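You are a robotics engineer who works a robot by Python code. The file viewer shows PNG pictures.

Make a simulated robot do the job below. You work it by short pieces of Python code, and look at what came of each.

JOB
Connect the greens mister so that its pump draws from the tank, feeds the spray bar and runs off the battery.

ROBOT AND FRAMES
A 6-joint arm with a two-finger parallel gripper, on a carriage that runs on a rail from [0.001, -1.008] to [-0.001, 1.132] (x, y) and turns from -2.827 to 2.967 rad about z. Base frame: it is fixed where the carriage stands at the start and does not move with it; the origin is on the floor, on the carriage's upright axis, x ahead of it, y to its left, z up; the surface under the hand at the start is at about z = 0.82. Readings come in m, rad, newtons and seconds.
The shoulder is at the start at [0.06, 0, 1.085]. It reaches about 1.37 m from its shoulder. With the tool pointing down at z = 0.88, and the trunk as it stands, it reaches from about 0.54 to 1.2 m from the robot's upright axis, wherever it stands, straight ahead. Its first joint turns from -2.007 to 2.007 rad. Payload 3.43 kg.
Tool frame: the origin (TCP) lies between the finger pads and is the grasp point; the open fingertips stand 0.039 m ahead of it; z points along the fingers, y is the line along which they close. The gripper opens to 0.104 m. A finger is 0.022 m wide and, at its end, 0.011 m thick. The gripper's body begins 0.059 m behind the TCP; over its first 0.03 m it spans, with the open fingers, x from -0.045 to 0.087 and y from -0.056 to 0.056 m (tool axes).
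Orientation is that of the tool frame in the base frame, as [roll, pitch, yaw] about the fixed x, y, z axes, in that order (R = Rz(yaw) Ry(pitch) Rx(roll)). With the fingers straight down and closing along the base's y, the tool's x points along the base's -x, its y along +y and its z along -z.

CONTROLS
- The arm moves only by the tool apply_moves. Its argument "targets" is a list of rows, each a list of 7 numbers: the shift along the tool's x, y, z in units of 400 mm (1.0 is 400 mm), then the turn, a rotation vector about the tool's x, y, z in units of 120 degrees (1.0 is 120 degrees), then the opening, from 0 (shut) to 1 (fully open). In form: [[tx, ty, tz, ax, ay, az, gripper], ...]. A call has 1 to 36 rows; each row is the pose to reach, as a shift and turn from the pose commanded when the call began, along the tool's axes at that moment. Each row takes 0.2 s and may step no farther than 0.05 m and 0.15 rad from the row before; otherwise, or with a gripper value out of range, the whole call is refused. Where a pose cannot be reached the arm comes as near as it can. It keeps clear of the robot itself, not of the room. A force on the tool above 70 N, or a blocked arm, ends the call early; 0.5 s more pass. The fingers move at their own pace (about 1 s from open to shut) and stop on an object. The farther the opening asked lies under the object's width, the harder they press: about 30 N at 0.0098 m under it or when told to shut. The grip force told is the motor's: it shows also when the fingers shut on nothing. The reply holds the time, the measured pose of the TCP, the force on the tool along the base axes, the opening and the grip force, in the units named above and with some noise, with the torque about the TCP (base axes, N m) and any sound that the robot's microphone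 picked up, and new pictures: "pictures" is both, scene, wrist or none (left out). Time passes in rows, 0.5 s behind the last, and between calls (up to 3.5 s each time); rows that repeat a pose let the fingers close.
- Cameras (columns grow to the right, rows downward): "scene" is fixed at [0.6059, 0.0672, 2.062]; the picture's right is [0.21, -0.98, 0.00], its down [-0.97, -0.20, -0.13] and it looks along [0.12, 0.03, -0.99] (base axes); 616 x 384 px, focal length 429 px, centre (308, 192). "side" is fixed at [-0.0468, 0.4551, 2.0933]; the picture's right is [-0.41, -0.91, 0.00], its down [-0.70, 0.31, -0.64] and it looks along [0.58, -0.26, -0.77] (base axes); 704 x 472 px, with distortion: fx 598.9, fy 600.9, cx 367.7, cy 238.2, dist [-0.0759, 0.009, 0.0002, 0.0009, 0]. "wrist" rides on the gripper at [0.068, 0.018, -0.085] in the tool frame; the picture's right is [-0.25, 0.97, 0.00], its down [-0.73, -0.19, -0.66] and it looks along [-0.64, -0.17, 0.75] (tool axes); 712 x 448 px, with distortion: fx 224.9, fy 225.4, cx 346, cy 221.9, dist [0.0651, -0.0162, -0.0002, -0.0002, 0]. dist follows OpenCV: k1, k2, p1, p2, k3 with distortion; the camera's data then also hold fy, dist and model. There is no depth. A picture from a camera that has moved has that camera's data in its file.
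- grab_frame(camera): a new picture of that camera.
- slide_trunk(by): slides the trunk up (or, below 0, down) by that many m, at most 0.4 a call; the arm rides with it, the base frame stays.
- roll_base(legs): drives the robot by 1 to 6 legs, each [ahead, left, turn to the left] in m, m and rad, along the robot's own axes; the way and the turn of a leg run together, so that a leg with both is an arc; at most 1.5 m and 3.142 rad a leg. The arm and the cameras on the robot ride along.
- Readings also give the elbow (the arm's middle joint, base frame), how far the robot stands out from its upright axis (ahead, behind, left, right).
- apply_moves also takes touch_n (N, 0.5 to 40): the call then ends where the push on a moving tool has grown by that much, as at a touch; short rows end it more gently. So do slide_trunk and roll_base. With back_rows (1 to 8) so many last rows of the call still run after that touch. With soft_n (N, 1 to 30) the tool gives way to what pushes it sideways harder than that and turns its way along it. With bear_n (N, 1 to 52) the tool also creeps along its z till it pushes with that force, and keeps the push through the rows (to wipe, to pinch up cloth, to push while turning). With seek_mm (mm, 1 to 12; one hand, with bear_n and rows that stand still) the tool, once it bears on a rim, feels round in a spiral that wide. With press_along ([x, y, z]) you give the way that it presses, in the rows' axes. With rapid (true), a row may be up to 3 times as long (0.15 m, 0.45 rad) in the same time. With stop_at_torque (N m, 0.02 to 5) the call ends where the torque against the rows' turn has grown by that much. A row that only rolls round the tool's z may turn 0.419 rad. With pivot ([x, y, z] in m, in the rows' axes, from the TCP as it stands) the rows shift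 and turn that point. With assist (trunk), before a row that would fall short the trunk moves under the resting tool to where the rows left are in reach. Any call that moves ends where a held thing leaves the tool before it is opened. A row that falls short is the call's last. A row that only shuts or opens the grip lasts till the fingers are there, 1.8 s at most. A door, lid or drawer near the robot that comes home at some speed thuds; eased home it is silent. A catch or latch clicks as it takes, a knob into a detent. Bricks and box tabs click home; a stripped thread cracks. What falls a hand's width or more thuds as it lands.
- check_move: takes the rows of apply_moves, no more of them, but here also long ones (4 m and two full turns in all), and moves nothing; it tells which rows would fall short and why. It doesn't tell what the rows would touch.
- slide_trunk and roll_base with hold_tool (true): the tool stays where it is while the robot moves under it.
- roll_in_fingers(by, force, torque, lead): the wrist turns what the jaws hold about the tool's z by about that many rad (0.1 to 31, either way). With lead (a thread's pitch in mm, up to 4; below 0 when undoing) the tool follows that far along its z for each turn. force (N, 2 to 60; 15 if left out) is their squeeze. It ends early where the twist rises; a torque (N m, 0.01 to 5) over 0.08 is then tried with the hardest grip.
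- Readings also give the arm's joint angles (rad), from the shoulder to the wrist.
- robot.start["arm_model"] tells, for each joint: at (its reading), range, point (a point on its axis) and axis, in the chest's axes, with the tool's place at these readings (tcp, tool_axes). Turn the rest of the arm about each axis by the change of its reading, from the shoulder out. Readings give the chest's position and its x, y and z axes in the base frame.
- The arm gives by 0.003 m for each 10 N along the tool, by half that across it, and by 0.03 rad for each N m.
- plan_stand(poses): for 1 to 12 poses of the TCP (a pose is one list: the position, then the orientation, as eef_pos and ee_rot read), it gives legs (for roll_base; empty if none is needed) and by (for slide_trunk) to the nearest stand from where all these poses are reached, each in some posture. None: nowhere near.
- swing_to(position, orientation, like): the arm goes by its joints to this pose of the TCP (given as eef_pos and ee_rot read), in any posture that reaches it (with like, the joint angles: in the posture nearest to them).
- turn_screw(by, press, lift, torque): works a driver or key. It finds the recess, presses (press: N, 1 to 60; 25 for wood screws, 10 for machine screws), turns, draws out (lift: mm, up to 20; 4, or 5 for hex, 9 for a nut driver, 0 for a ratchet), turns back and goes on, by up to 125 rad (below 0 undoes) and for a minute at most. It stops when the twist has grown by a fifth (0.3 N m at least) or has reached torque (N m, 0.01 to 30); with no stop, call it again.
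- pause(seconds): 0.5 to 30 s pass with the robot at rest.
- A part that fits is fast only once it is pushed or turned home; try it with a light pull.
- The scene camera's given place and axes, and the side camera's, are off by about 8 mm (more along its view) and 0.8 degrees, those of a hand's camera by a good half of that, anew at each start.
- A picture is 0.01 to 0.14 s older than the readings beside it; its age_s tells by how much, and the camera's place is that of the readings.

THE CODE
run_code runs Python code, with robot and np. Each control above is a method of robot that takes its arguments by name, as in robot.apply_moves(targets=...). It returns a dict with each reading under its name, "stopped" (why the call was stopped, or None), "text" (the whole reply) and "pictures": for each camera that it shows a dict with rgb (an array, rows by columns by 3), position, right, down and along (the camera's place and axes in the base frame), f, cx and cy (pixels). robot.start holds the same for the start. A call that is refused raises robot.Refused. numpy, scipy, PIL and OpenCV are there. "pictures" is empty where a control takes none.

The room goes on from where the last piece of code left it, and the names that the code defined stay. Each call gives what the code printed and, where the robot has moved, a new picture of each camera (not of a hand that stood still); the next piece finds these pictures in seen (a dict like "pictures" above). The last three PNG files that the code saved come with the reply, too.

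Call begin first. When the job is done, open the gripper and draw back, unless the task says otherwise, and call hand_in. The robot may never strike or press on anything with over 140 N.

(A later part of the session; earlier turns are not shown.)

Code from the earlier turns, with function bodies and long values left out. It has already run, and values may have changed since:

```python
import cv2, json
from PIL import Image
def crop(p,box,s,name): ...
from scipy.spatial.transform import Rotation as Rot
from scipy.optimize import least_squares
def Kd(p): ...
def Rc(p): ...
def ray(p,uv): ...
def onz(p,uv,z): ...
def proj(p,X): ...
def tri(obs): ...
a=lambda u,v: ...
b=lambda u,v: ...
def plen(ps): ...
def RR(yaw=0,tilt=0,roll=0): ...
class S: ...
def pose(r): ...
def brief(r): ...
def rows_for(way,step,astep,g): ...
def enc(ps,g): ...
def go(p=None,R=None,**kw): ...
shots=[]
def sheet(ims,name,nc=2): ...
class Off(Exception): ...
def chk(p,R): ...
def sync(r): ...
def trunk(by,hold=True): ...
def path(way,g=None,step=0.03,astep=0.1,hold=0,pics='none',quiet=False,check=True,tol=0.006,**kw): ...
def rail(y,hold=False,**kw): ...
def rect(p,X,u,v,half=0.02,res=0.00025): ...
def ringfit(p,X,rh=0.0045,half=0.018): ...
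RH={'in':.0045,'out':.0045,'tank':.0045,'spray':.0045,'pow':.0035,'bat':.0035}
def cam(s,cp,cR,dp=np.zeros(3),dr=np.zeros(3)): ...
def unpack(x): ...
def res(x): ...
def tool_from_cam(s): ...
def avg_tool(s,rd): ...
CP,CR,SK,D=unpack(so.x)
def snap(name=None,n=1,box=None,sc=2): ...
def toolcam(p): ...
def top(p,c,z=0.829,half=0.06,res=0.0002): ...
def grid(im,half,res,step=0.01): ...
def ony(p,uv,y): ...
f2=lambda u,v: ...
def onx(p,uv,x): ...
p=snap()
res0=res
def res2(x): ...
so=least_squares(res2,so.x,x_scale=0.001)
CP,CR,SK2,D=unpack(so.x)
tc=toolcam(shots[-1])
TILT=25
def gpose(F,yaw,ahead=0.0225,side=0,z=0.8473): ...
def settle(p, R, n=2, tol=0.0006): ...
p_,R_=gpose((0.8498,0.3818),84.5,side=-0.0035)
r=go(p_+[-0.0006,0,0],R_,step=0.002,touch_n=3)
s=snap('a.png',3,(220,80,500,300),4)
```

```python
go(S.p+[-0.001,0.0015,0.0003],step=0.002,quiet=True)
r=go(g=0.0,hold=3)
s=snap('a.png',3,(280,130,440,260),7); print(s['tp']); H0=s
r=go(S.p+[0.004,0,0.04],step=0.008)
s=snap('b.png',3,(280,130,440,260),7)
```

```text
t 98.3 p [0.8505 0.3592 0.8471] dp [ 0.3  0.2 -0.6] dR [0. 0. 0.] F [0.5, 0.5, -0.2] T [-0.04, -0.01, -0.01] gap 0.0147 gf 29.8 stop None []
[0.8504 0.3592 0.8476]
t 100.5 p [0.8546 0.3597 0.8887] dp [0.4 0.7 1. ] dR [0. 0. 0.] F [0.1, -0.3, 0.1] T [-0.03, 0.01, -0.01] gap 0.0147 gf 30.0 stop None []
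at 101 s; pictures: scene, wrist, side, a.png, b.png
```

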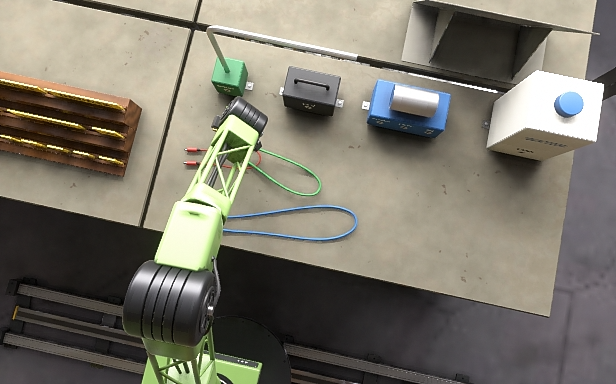

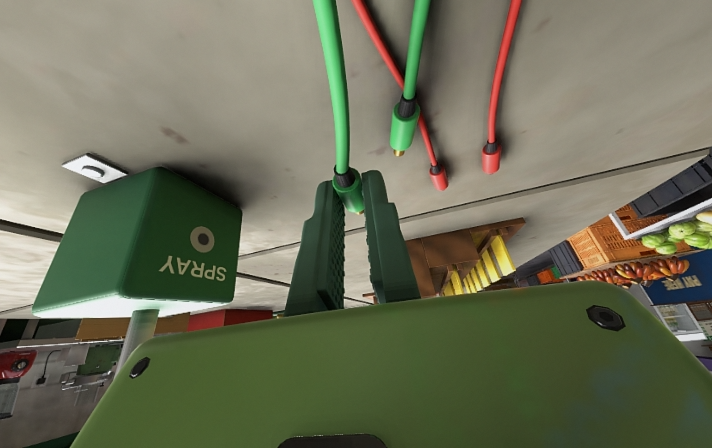

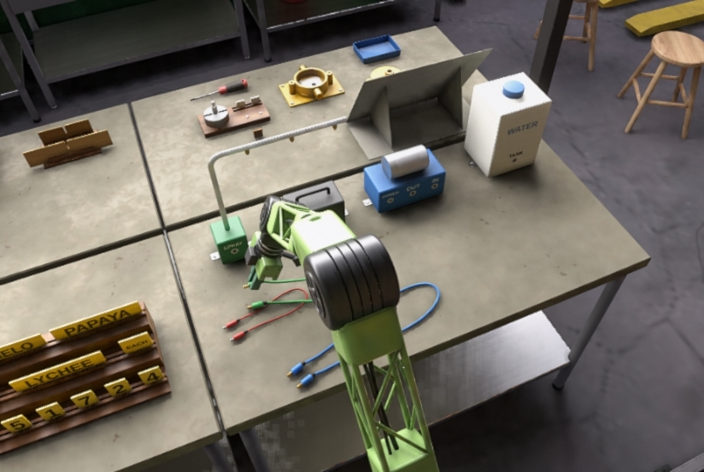

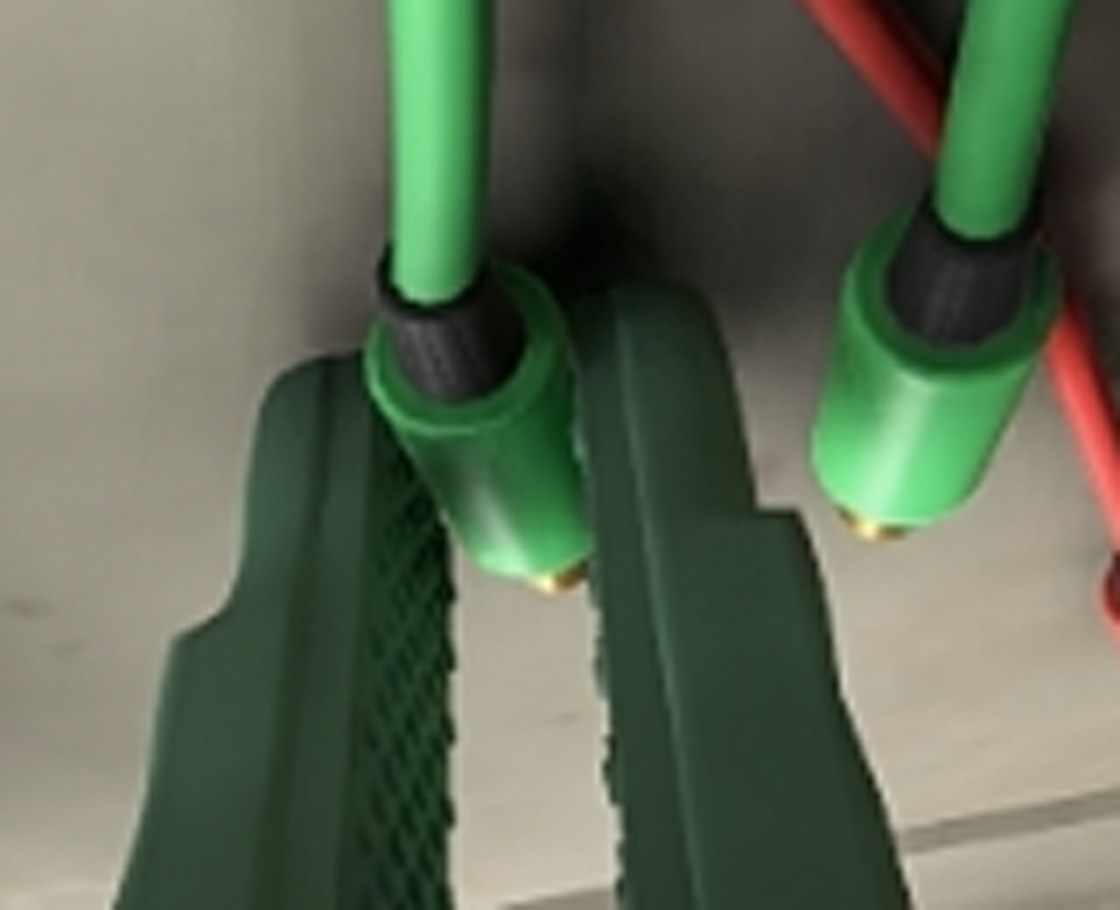

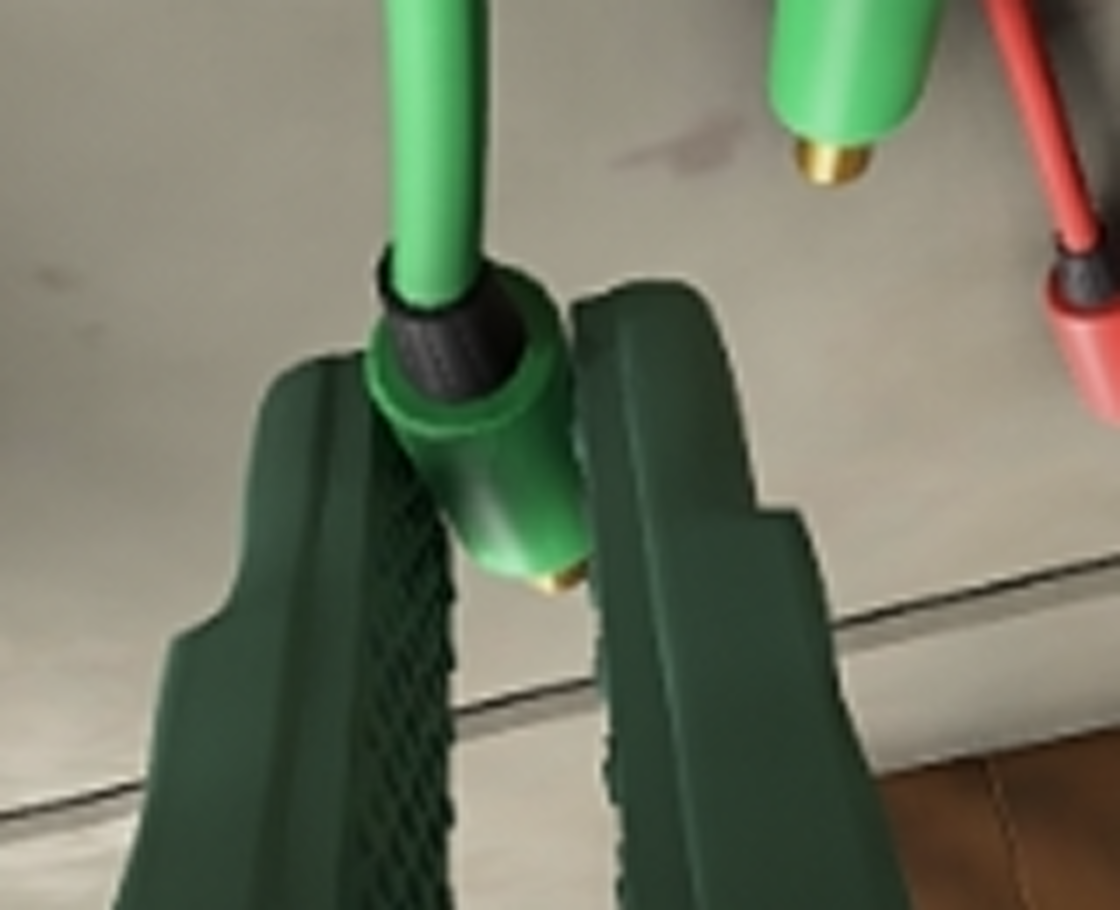

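```python
RL=RR(0,TILT)   # tool axes in the level frame (forward,left,up)
def plug_circles(f,l,u,pitch=0,yaw=0,rb=0.0075,L=0.029,rt=0.004,Lt=0.013):
    M=Rot.from_euler('yz',[-pitch,yaw],degrees=True).as_matrix(); t=np.linspace(0,2*np.pi,60)
    out=[]
    for x,r in [(-L-0.010,0.0035),(-L,rb),(0,rb),(Lt-0.001,rt)]:
        P=np.c_[np.full(60,x),r*np.cos(t),r*np.sin(t)]@M.T+[f,l,u]
        out.append(P@RL)
    return out
def overlay(s,curves,name,box=(305,150,395,240),sc=11,world=()):
    x0,y0,x1,y1=box
    im=cv2.resize(np.ascontiguousarray(s['rgb'][y0:y1,x0:x1]),None,fx=sc,fy=sc,interpolation=cv2.INTER_CUBIC)
    im=(255*(im/255.)**0.7).astype(np.uint8)
    for C,c,col in [(C,toolcam(s),(255,255,0)) for C in curves]+[(C,s,(255,0,255)) for C in world]:
        uv=(proj(c,C)-[x0,y0]+0.5)*sc-0.5
        for q in uv: cv2.circle(im,(int(round(q[0])),int(round(q[1]))),1,col,-1)
    if name: Image.fromarray(im).save(name)
    return im
overlay(s,plug_circles(0.0225,0,-0.0185),'a.png')
r=robot.grab_frame(camera='side'); crop(r['pictures']['side'],(215,250,315,330),10,'b.png')
```

```text
at 101 s; pictures: a.png, b.png
```

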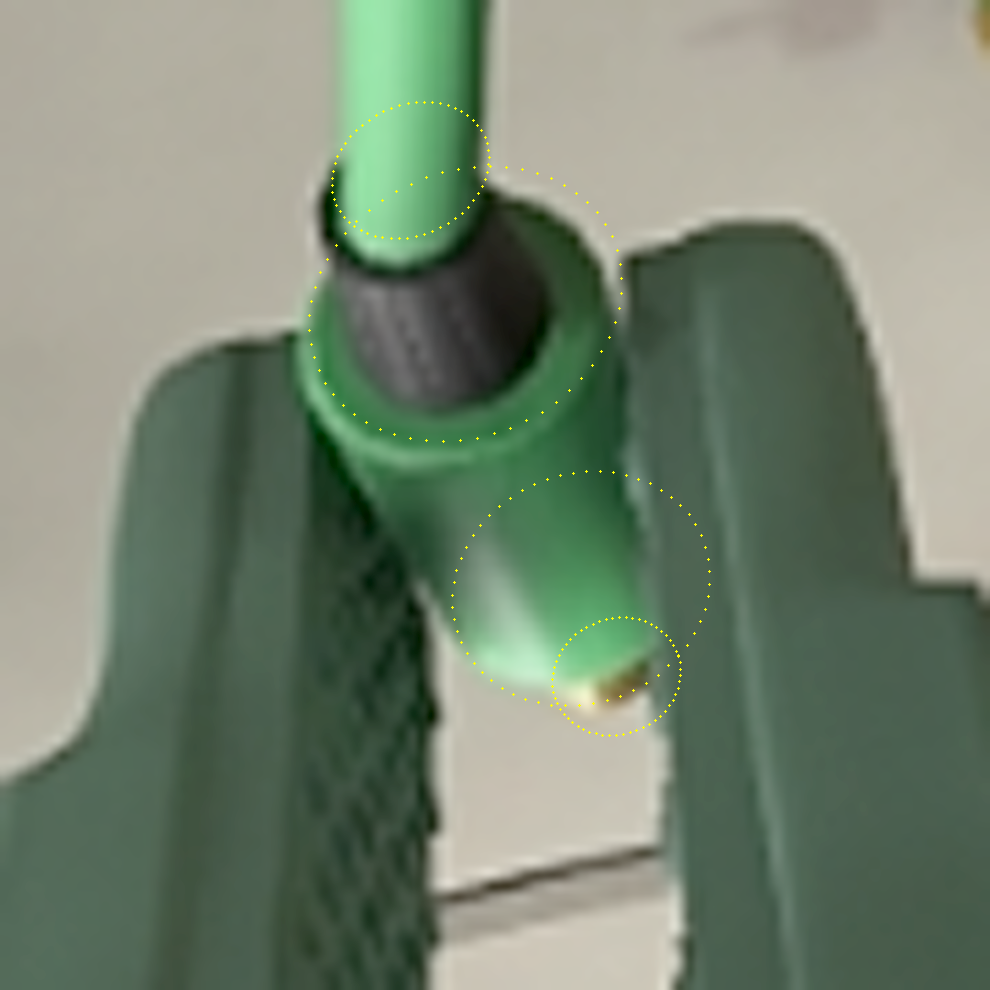

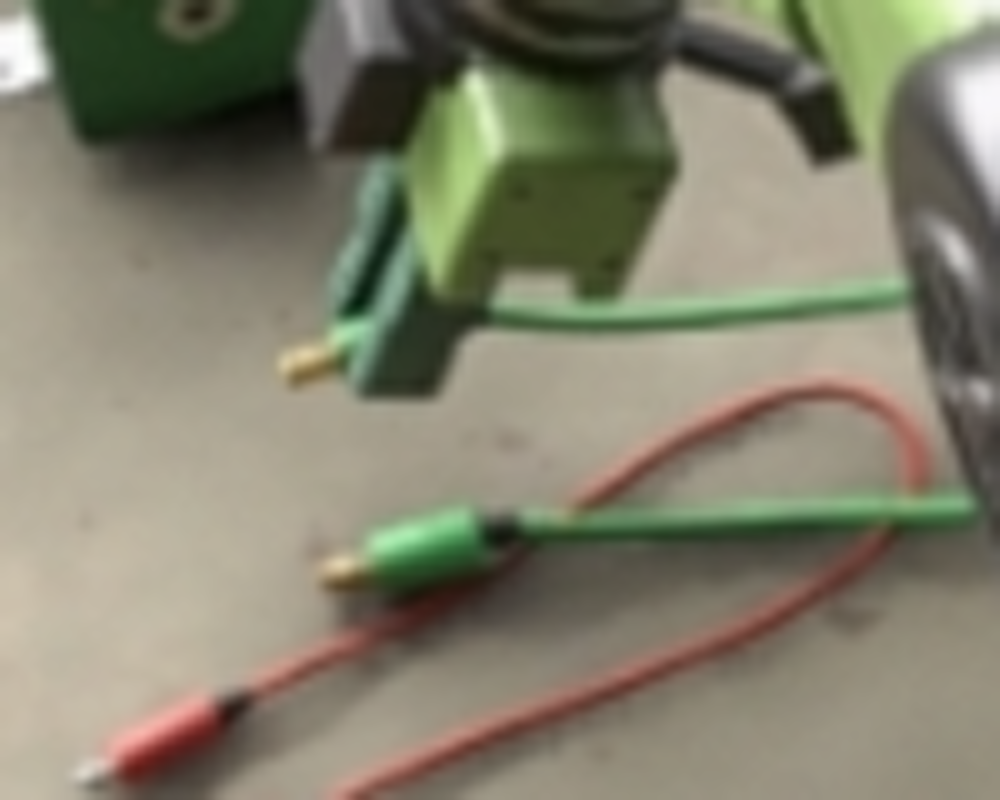

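```python
def fitplug(s,rear,front,tip,prior=(0.0225,0,-0.0184),box=(305,150),sc=11,L=0.028,rb=0.0075,rt=0.0037,Lt=0.013,sd=(0.0015,0.0007,0.0007,4,1.5)):
    c=toolcam(s); cv=lambda q:(np.array(q,float).reshape(-1,2)+0.5)/sc-0.5+box
    sets=[(1,cv(rear)),(2,cv(front)),(3,cv(tip))]
    def rs(x):
        C=plug_circles(*x,L=L,rb=rb,rt=rt,Lt=Lt); o=[]
        for i,Q in sets:
            U=proj(c,C[i]); m=U[:-1].mean(0); an=np.arctan2(*(U[:-1]-m).T); ra=np.linalg.norm(U[:-1]-m,axis=1)
            for q in Q: o.append((np.linalg.norm(q-m)-np.interp(np.arctan2(*(q-m)),an,ra,period=2*np.pi))/0.4)
        return np.r_[o,(x-np.r_[prior,0,0])/np.array(sd)]
    so=least_squares(rs,np.r_[prior,0,0],x_scale=[.001,.001,.001,1,1]); print('plug',so.x*[1e3,1e3,1e3,1,1],'cost',so.cost)
    overlay(s,plug_circles(*so.x,L=L,rb=rb,rt=rt,Lt=Lt),'a.png'); return so.x
rear=[(296,360),(310,405),(350,447),(410,463),(480,450),(610,300),(590,245),(545,205),(505,193)]
front=[(445,630),(470,662),(510,681),(560,686),(610,675),(645,655)];tip=[(570,700),(595,712),(625,703),(648,685)]
for L in (0.026,0.029,0.028): PL=fitplug(s,rear,front,tip,L=L)
sd_=r['pictures']['side']
# side picture resampled on the tool's mid plane, anchored on the plug tip
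tipw=s['tp']+s['tR']@(RL.T@np.array([0.0355,0,-0.019]))
off=np.array([215+283/10,250+368/10])-proj(sd_,tipw)[0]; print(off)
sd2=dict(sd_); sd2['cx']+=off[0]; sd2['cy']+=off[1]
M=s['tR']@RL.T
im=rect(sd2,s['tp']+M@np.array([0,0,0.08]),M[:,0],-M[:,2],0.16,0.0004); Image.fromarray(grid(im,0.16,0.0004,0.02)).save('b.png')
```

```text
plug [ 20.6677  -0.5951 -18.9257  -1.3258   0.9228] cost 4.839333692574261
plug [ 23.0726  -0.8438 -19.9153  -3.5466   0.3434] cost 13.351249546787482
plug [ 22.3052  -0.7634 -19.5996  -2.8374   0.5304] cost 9.040889135118547
[ 1.8178 -0.8438]
at 101 s; pictures: a.png, b.png
```

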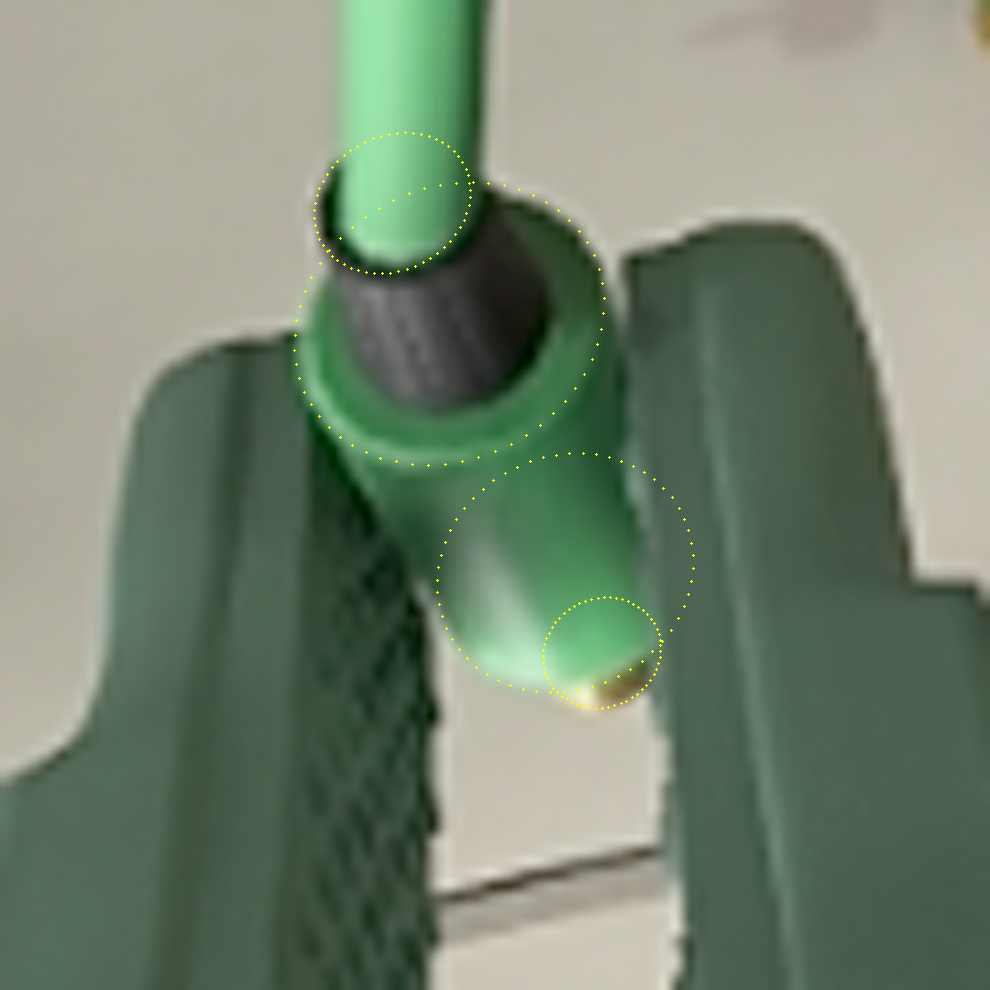

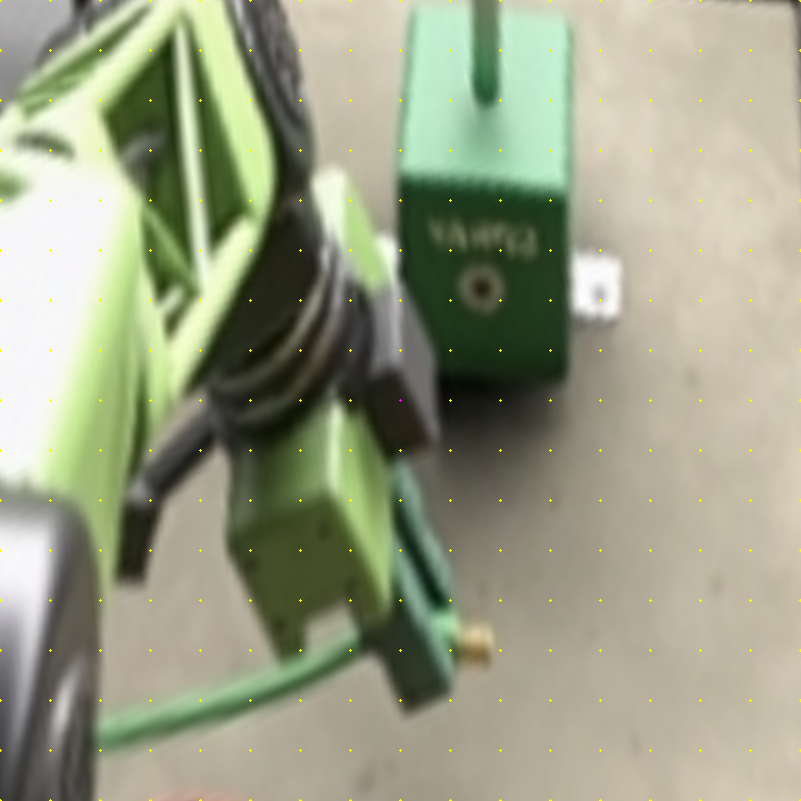

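```python
PL=fitplug(s,rear,front,tip,L=0.027)
path([((0.865,0.34,0.94),RR(70,25)),((0.88,0.26,0.96),RR(30,25)),((0.88,0.18,0.96),RR(0,25))],step=0.015,astep=0.07)
r=rail(0.0)
```

```text
plug [ 21.506   -0.6813 -19.271   -2.0981   0.7217] cost 6.124185222604794
t 105.9 p [0.8794 0.1812 0.9613] dp [-0.6  1.2  1.3] dR [ 0.03 -0.27  0.33] F [0.1, 0.6, -1.3] T [0.03, -0.04, -0.04] gap 0.0147 gf 30.0 stop None []
t 108.1 p [ 0.8778 -0.0784  0.9612] dp [0. 0. 0.] dR [0. 0. 0.] F [0.4, 0.3, -1.3] T [0.03, -0.02, -0.03] gap 0.0147 gf 29.9 stop None []
base [0.0007, -0.0039, -0.002] [0.098, 0.424, 0.0, 1.752, 0.093, 0.527, -0.173]
at 108 s; pictures: scene, wrist, side, a.png
```

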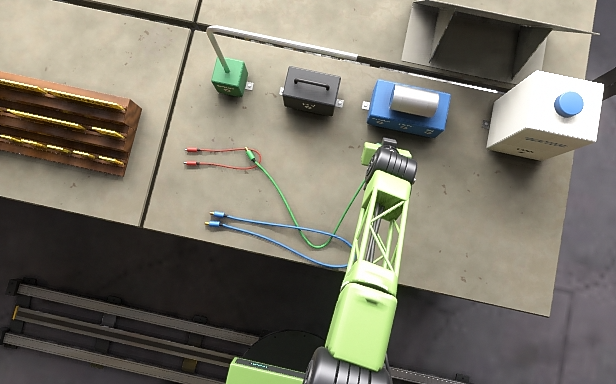

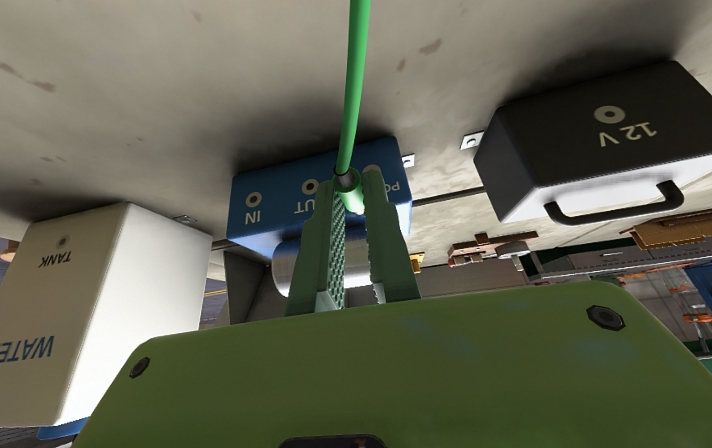

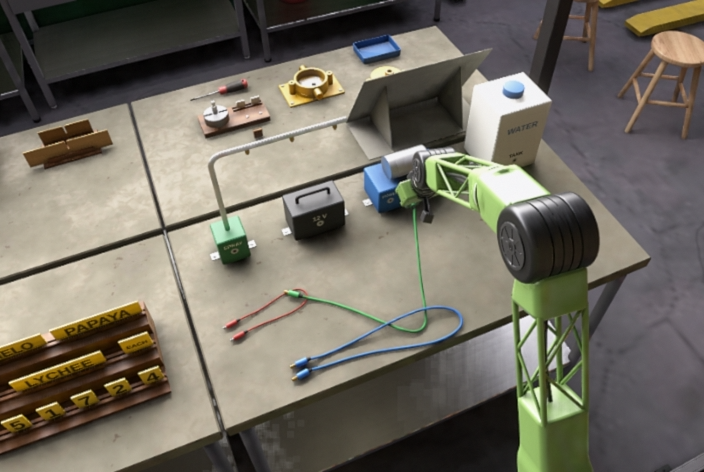

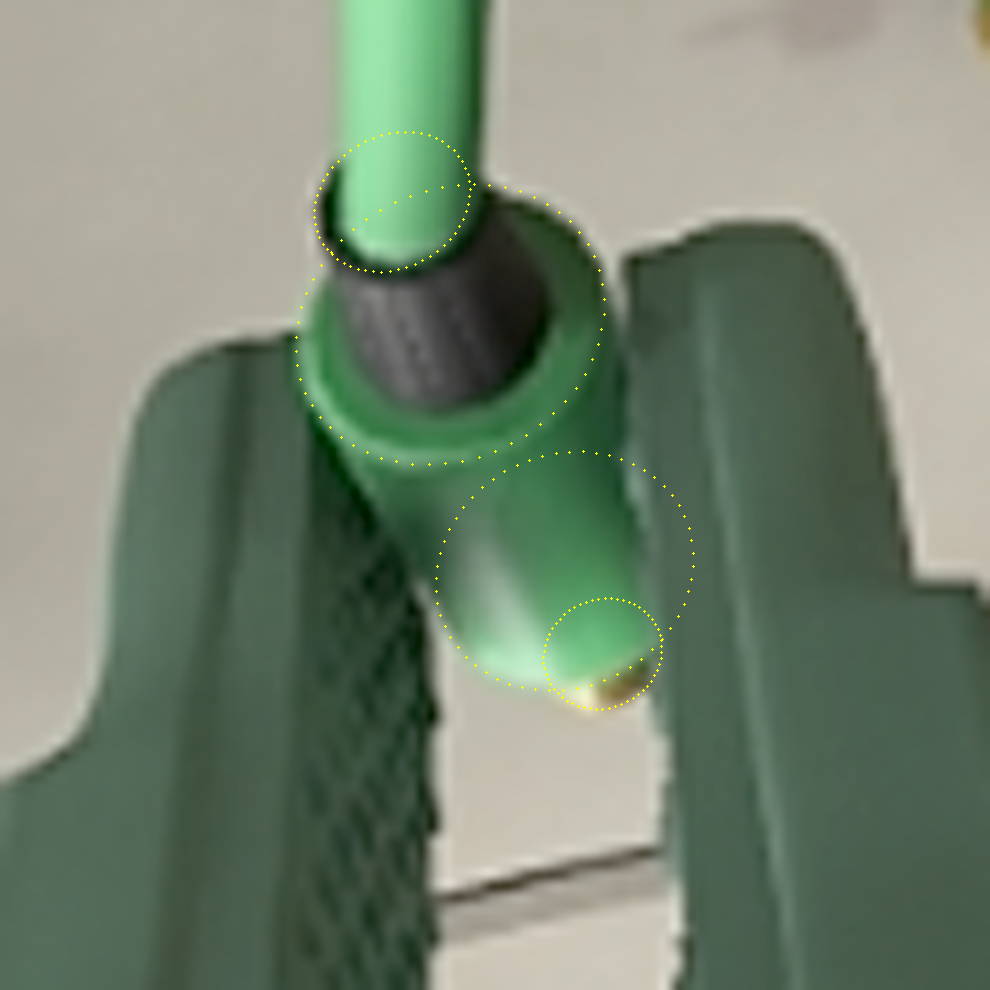

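```python
def views(bs=(170,100,520,320),bd=(200,150,580,420)):
    global SC,SD
    SC=robot.grab_frame(camera='scene')['pictures']['scene']; SD=robot.grab_frame(camera='side')['pictures']['side']
    crop(SC,bs,min(1400/(bs[2]-bs[0]),1000/(bs[3]-bs[1])),'s.png'); crop(SD,bd,min(1400/(bd[2]-bd[0]),1000/(bd[3]-bd[1])),'d.png')
views((170,130,400,290),(270,260,490,400))
```

```text
at 109 s; pictures: s.png, d.png
```

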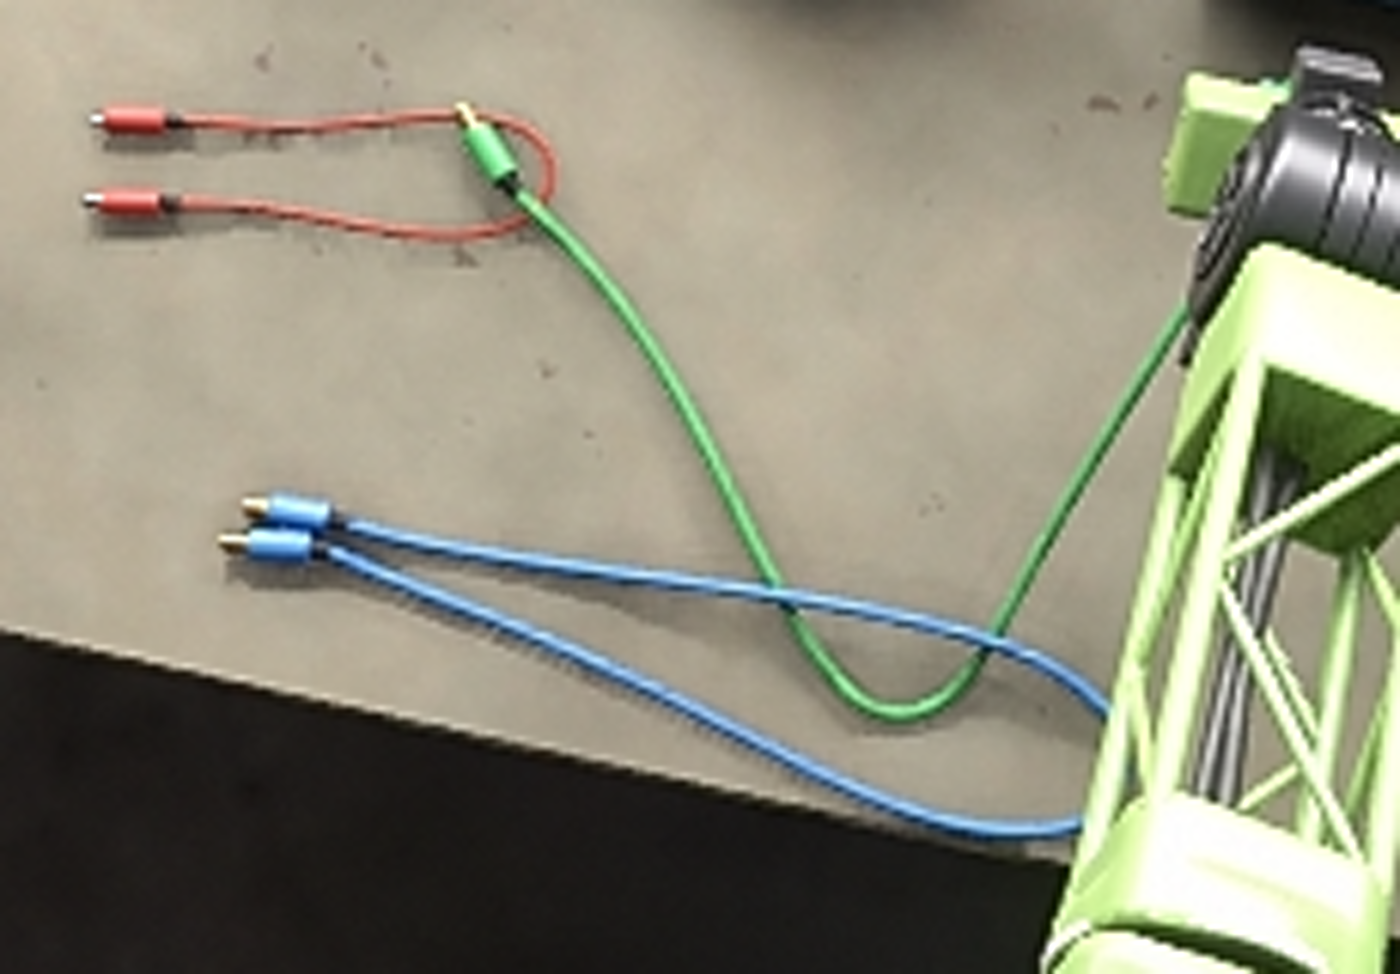

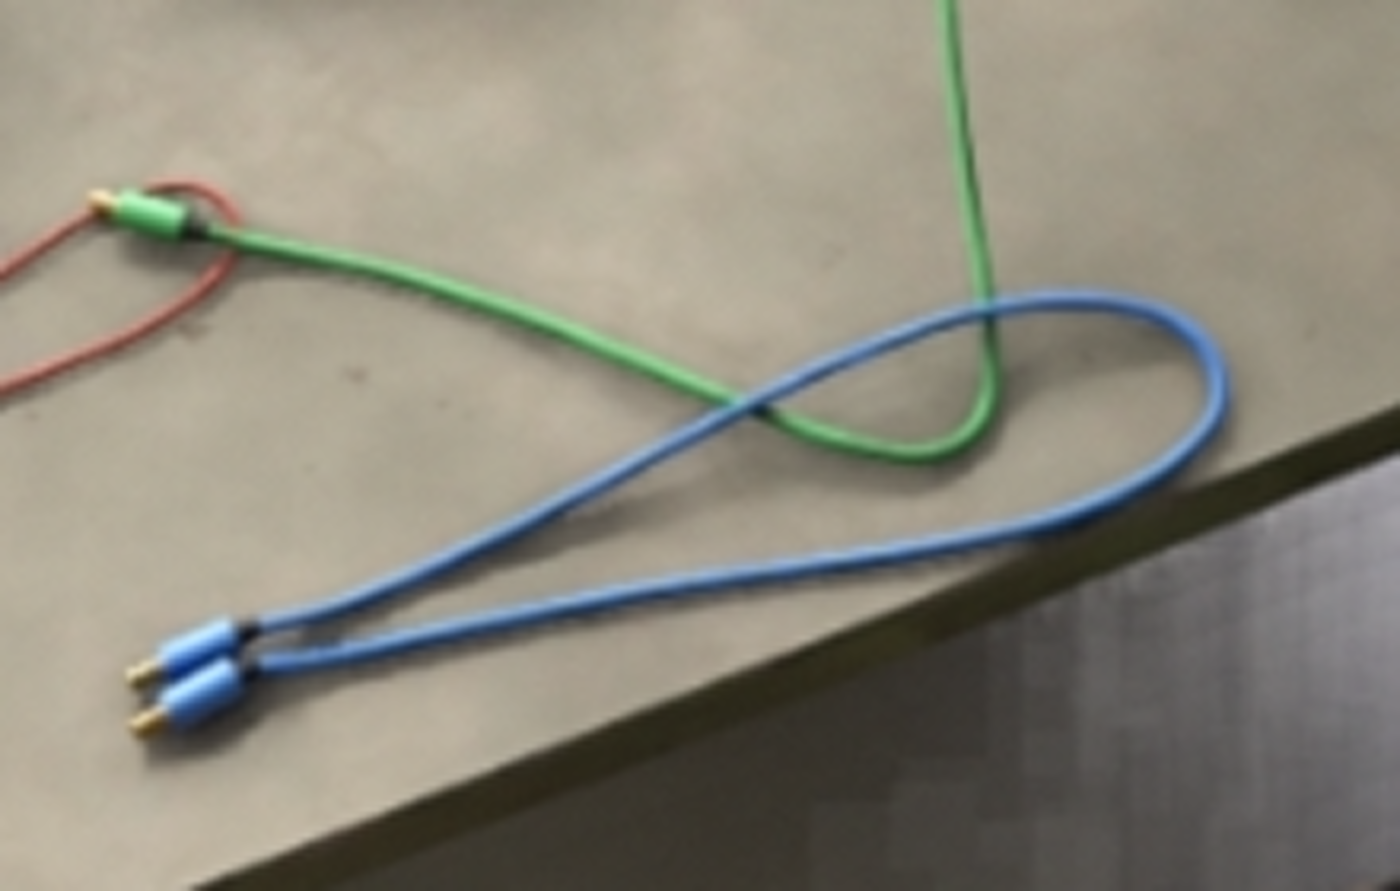

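```python
path([((0.89,-0.10,0.92),RR(-15,25)),((0.895,-0.16,0.895),RR(-35,25))],step=0.01,astep=0.05)
r=rail(-0.10,touch_n=8)
views((170,100,480,300),(230,200,520,400))
```

```text
t 113.1 p [ 0.8934 -0.159   0.8941] dp [-1.6  1.  -0.9] dR [-0.02 -0.17  0.4 ] F [0.0, 0.4, 0.8] T [0.0, 0.0, -0.01] gap 0.0147 gf 30.4 stop None []
t 115.5 p [ 0.8942 -0.2551  0.8945] dp [0. 0. 0.] dR [0. 0. 0.] F [-0.1, 0.3, -0.3] T [0.0, -0.06, -0.02] gap 0.0147 gf 30.3 stop None []
base [-0.0005, -0.1008, -0.003] [0.129, 0.518, 0.0, 1.744, -0.4, 0.518, 0.787]
at 116 s; pictures: scene, wrist, side, s.png, d.png
```

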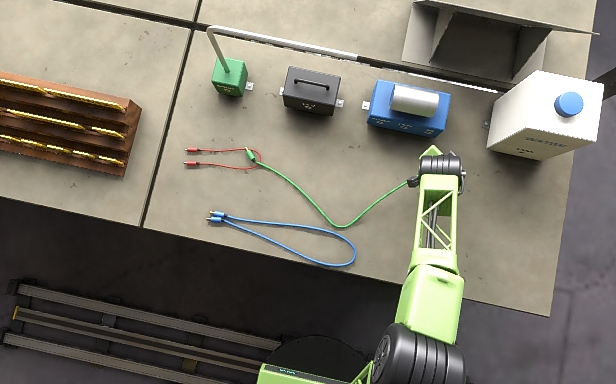

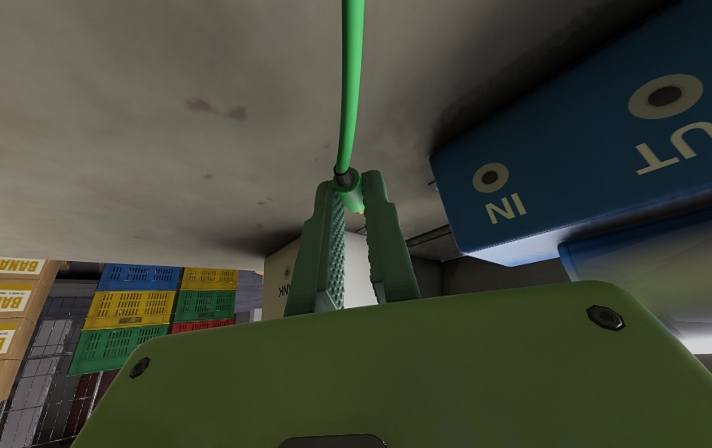

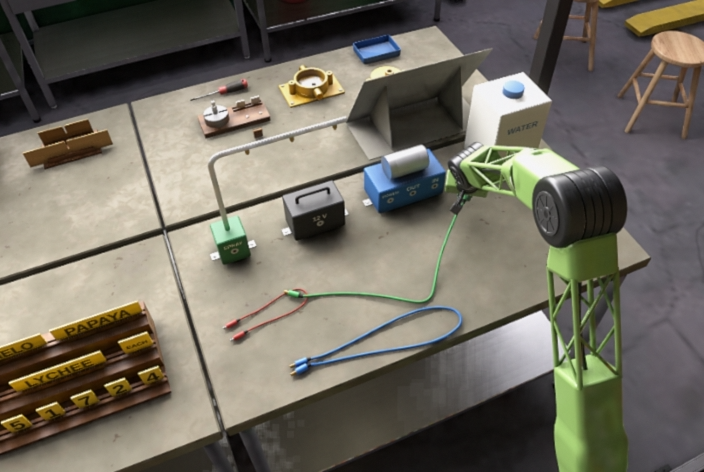

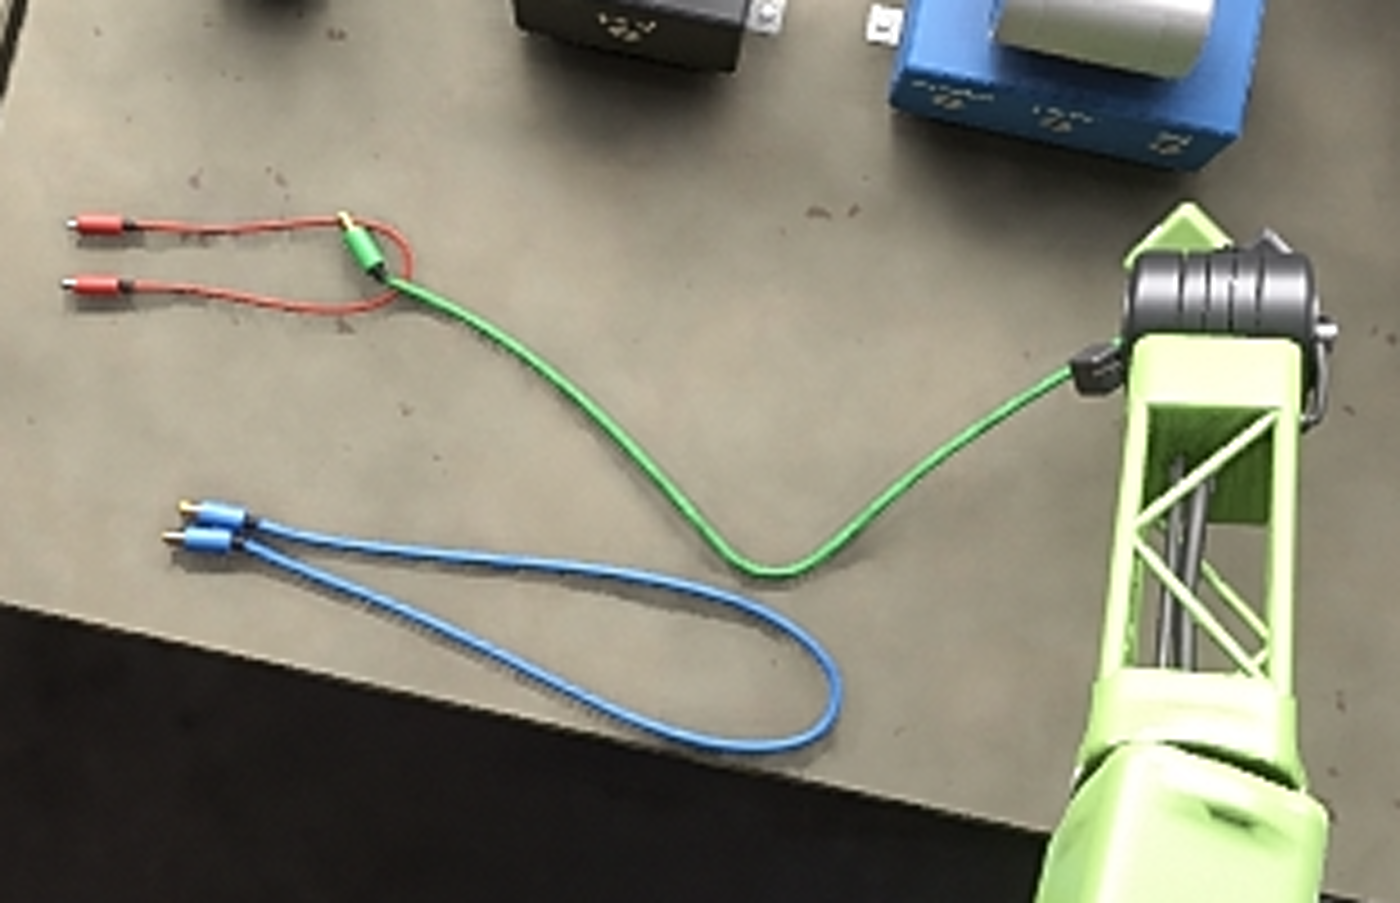

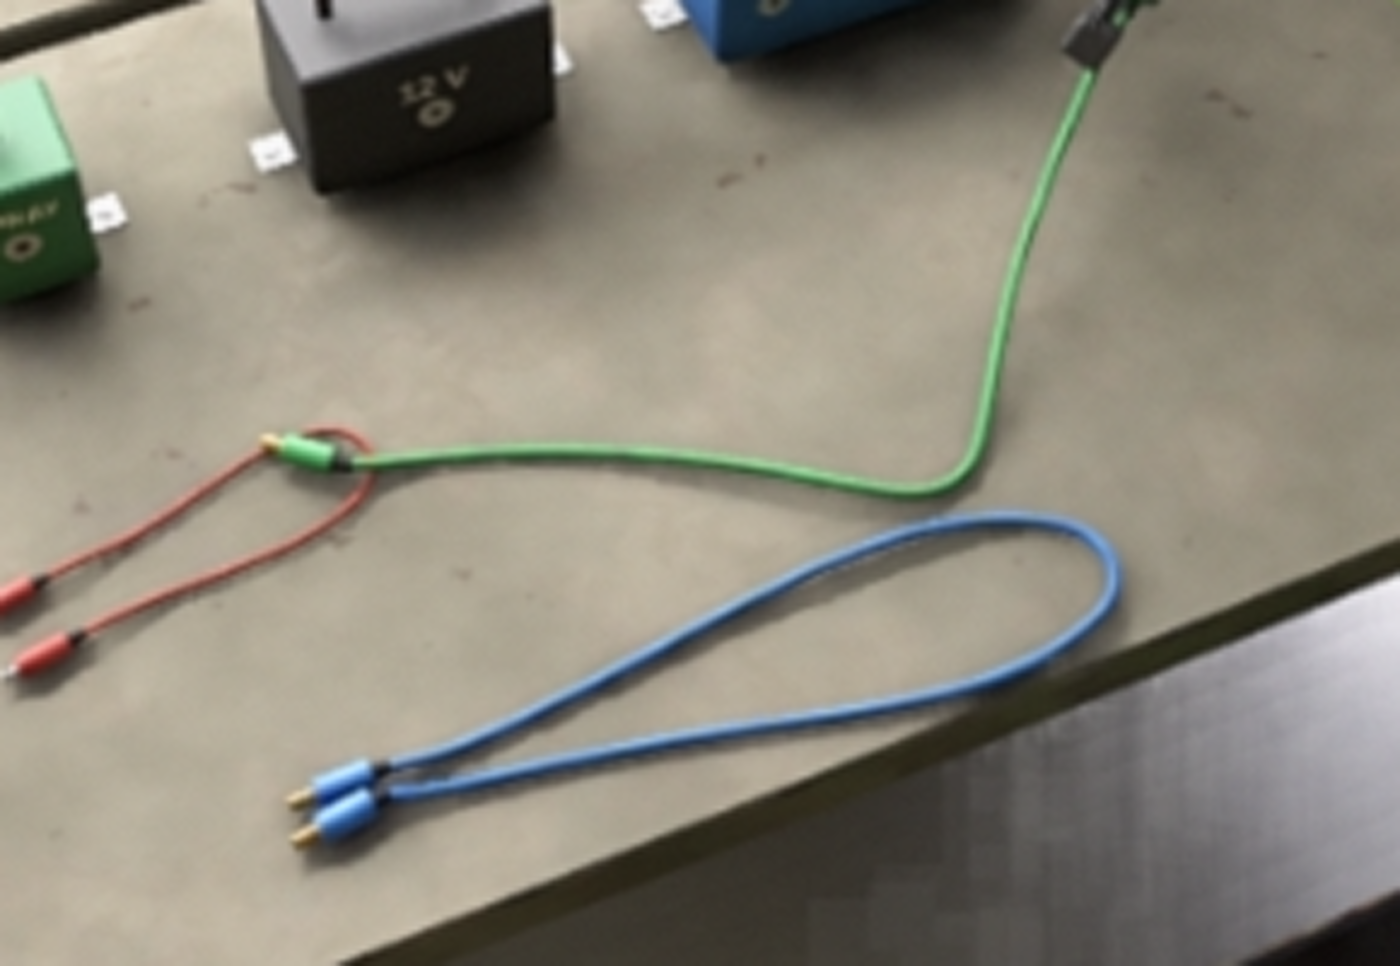

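```python
go((0.885,S.p[1],0.90),step=0.01,quiet=True)
r=rail(-0.32,touch_n=8)
r=rail(-0.47,hold=True)
go((0.89,-0.477,0.90),RR(0,27),step=0.01,astep=0.05)
s=snap('a.png',3); T1=s
```

```text
t 122.6 p [ 0.8843 -0.4867  0.8999] dp [0. 0. 0.] dR [0. 0. 0.] F [-0.9, -0.1, -0.5] T [-0.01, 0.01, -0.02] gap 0.0147 gf 29.9 stop None []
base [0.0022, -0.3254, -0.009] [0.133, 0.503, 0.0, 1.758, -0.398, 0.517, 0.78]
t 126.2 p [ 0.8855 -0.4852  0.899 ] dp [0. 0. 0.] dR [0. 0. 0.] F [0.1, -0.3, -1.1] T [-0.01, -0.05, 0.03] gap 0.0147 gf 29.9 stop None []
base [0.0017, -0.4727, -0.007] [-0.059, 0.496, 0.0, 1.773, -0.501, 0.574, 1.044]
t 129.5 p [ 0.8883 -0.4778  0.9018] dp [-1.7 -0.8  1.8] dR [-0.08 -0.1  -0.13] F [1.2, 0.4, -0.6] T [-0.02, -0.01, -0.02] gap 0.0147 gf 29.7 stop None []
at 131 s; pictures: scene, wrist, side, a.png
```

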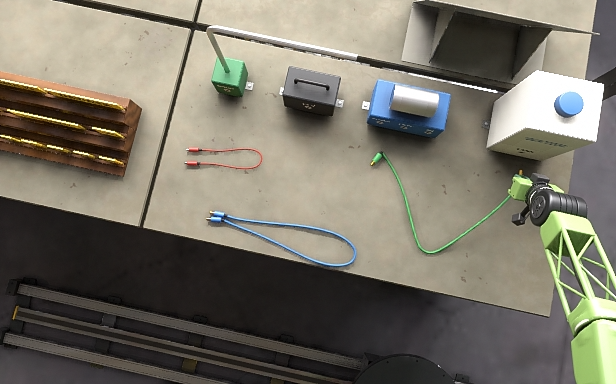

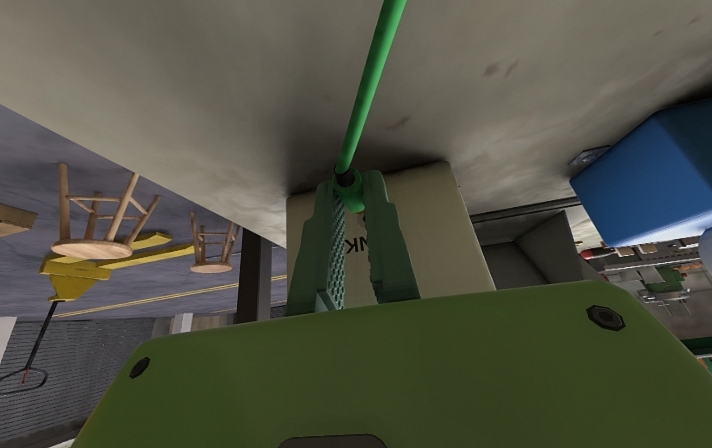

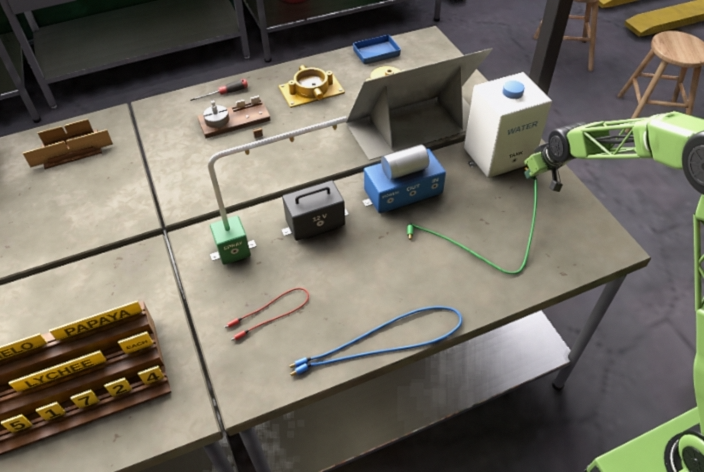

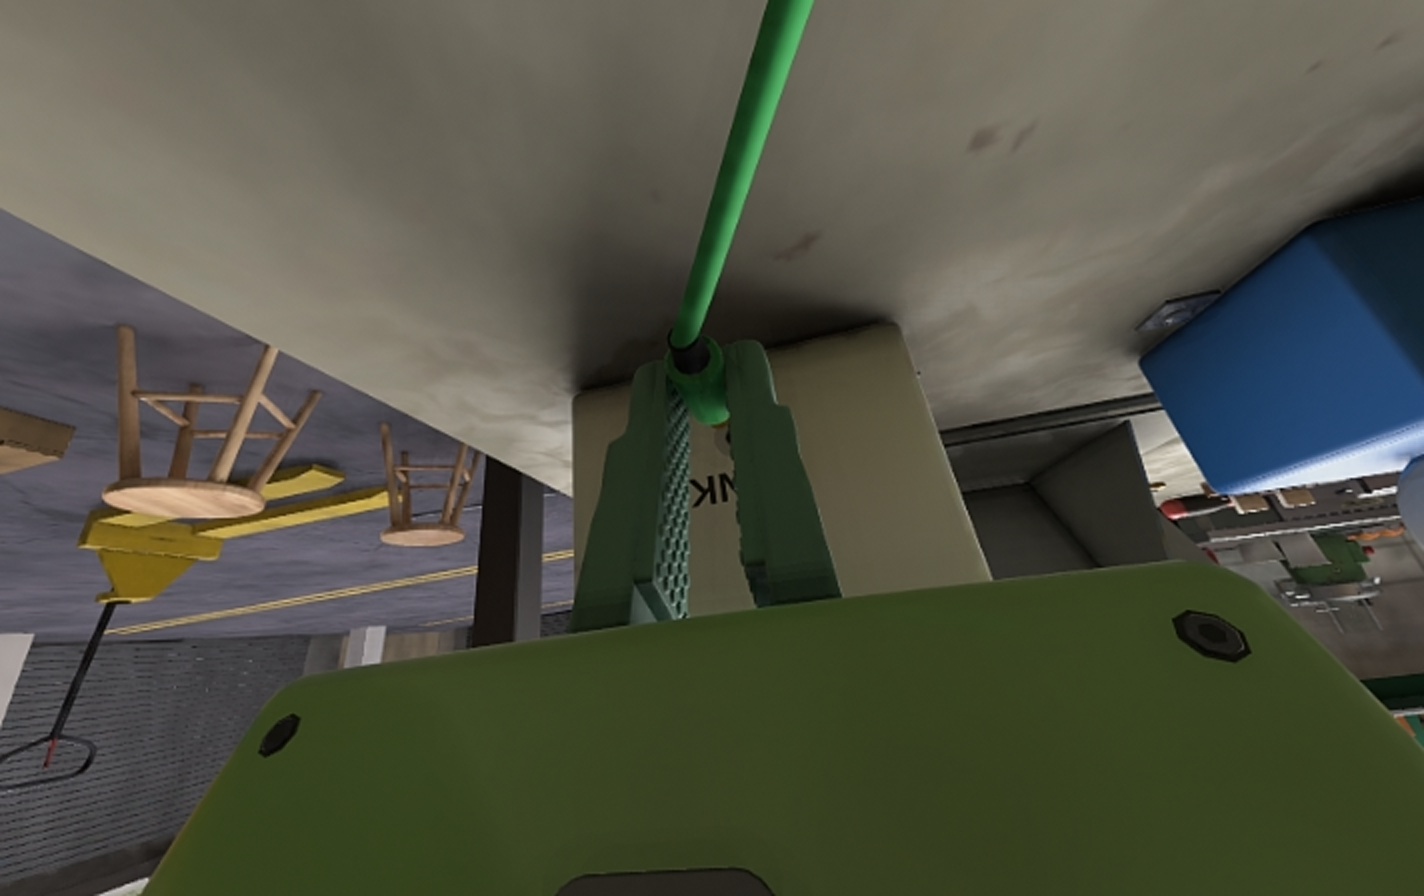

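```python
def survey(k,R,x=0.925,offs=((0.04,0.0),(-0.035,0.0),(0.006,-0.013))):
    X=SK[k].copy(); ob=[]; ims=[]
    for dy,dz in offs:
        go((x,X[1]+dy,0.885+dz),R,step=0.012,quiet=True); s=snap(n=3)
        Y,uv,sc=ringfit(s,X,RH[k]); print(k,dy,dz,Y,round(float(sc),3)); ims.append(cv2.resize(rect(s,Y,(0,-1,0),(0,0,-1)),None,fx=2,fy=2))
        if sc>0.75: ob.append((s,uv,Y))
    sheet([(255*(i/255.)**0.6).astype(np.uint8) for i in ims],'b.png',len(ims))
    if len(ob)>1: print('tri',*tri([o[:2] for o in ob]))
    return ob
ob=survey('tank',RR(0,27))
s=shots[-1]; _=overlay(s,plug_circles(*PL,L=0.027,rt=0.0037),'a.png',box=(305,150,405,260),sc=9)
```

```text
tank 0.04 0.0 [ 0.9788 -0.4828  0.8653] 0.291
tank -0.035 0.0 [ 0.9788 -0.4781  0.8672] 0.783
tank 0.006 -0.013 [ 0.9788 -0.4782  0.8666] 0.693
at 139 s; pictures: scene, wrist, side, b.png, a.png
```

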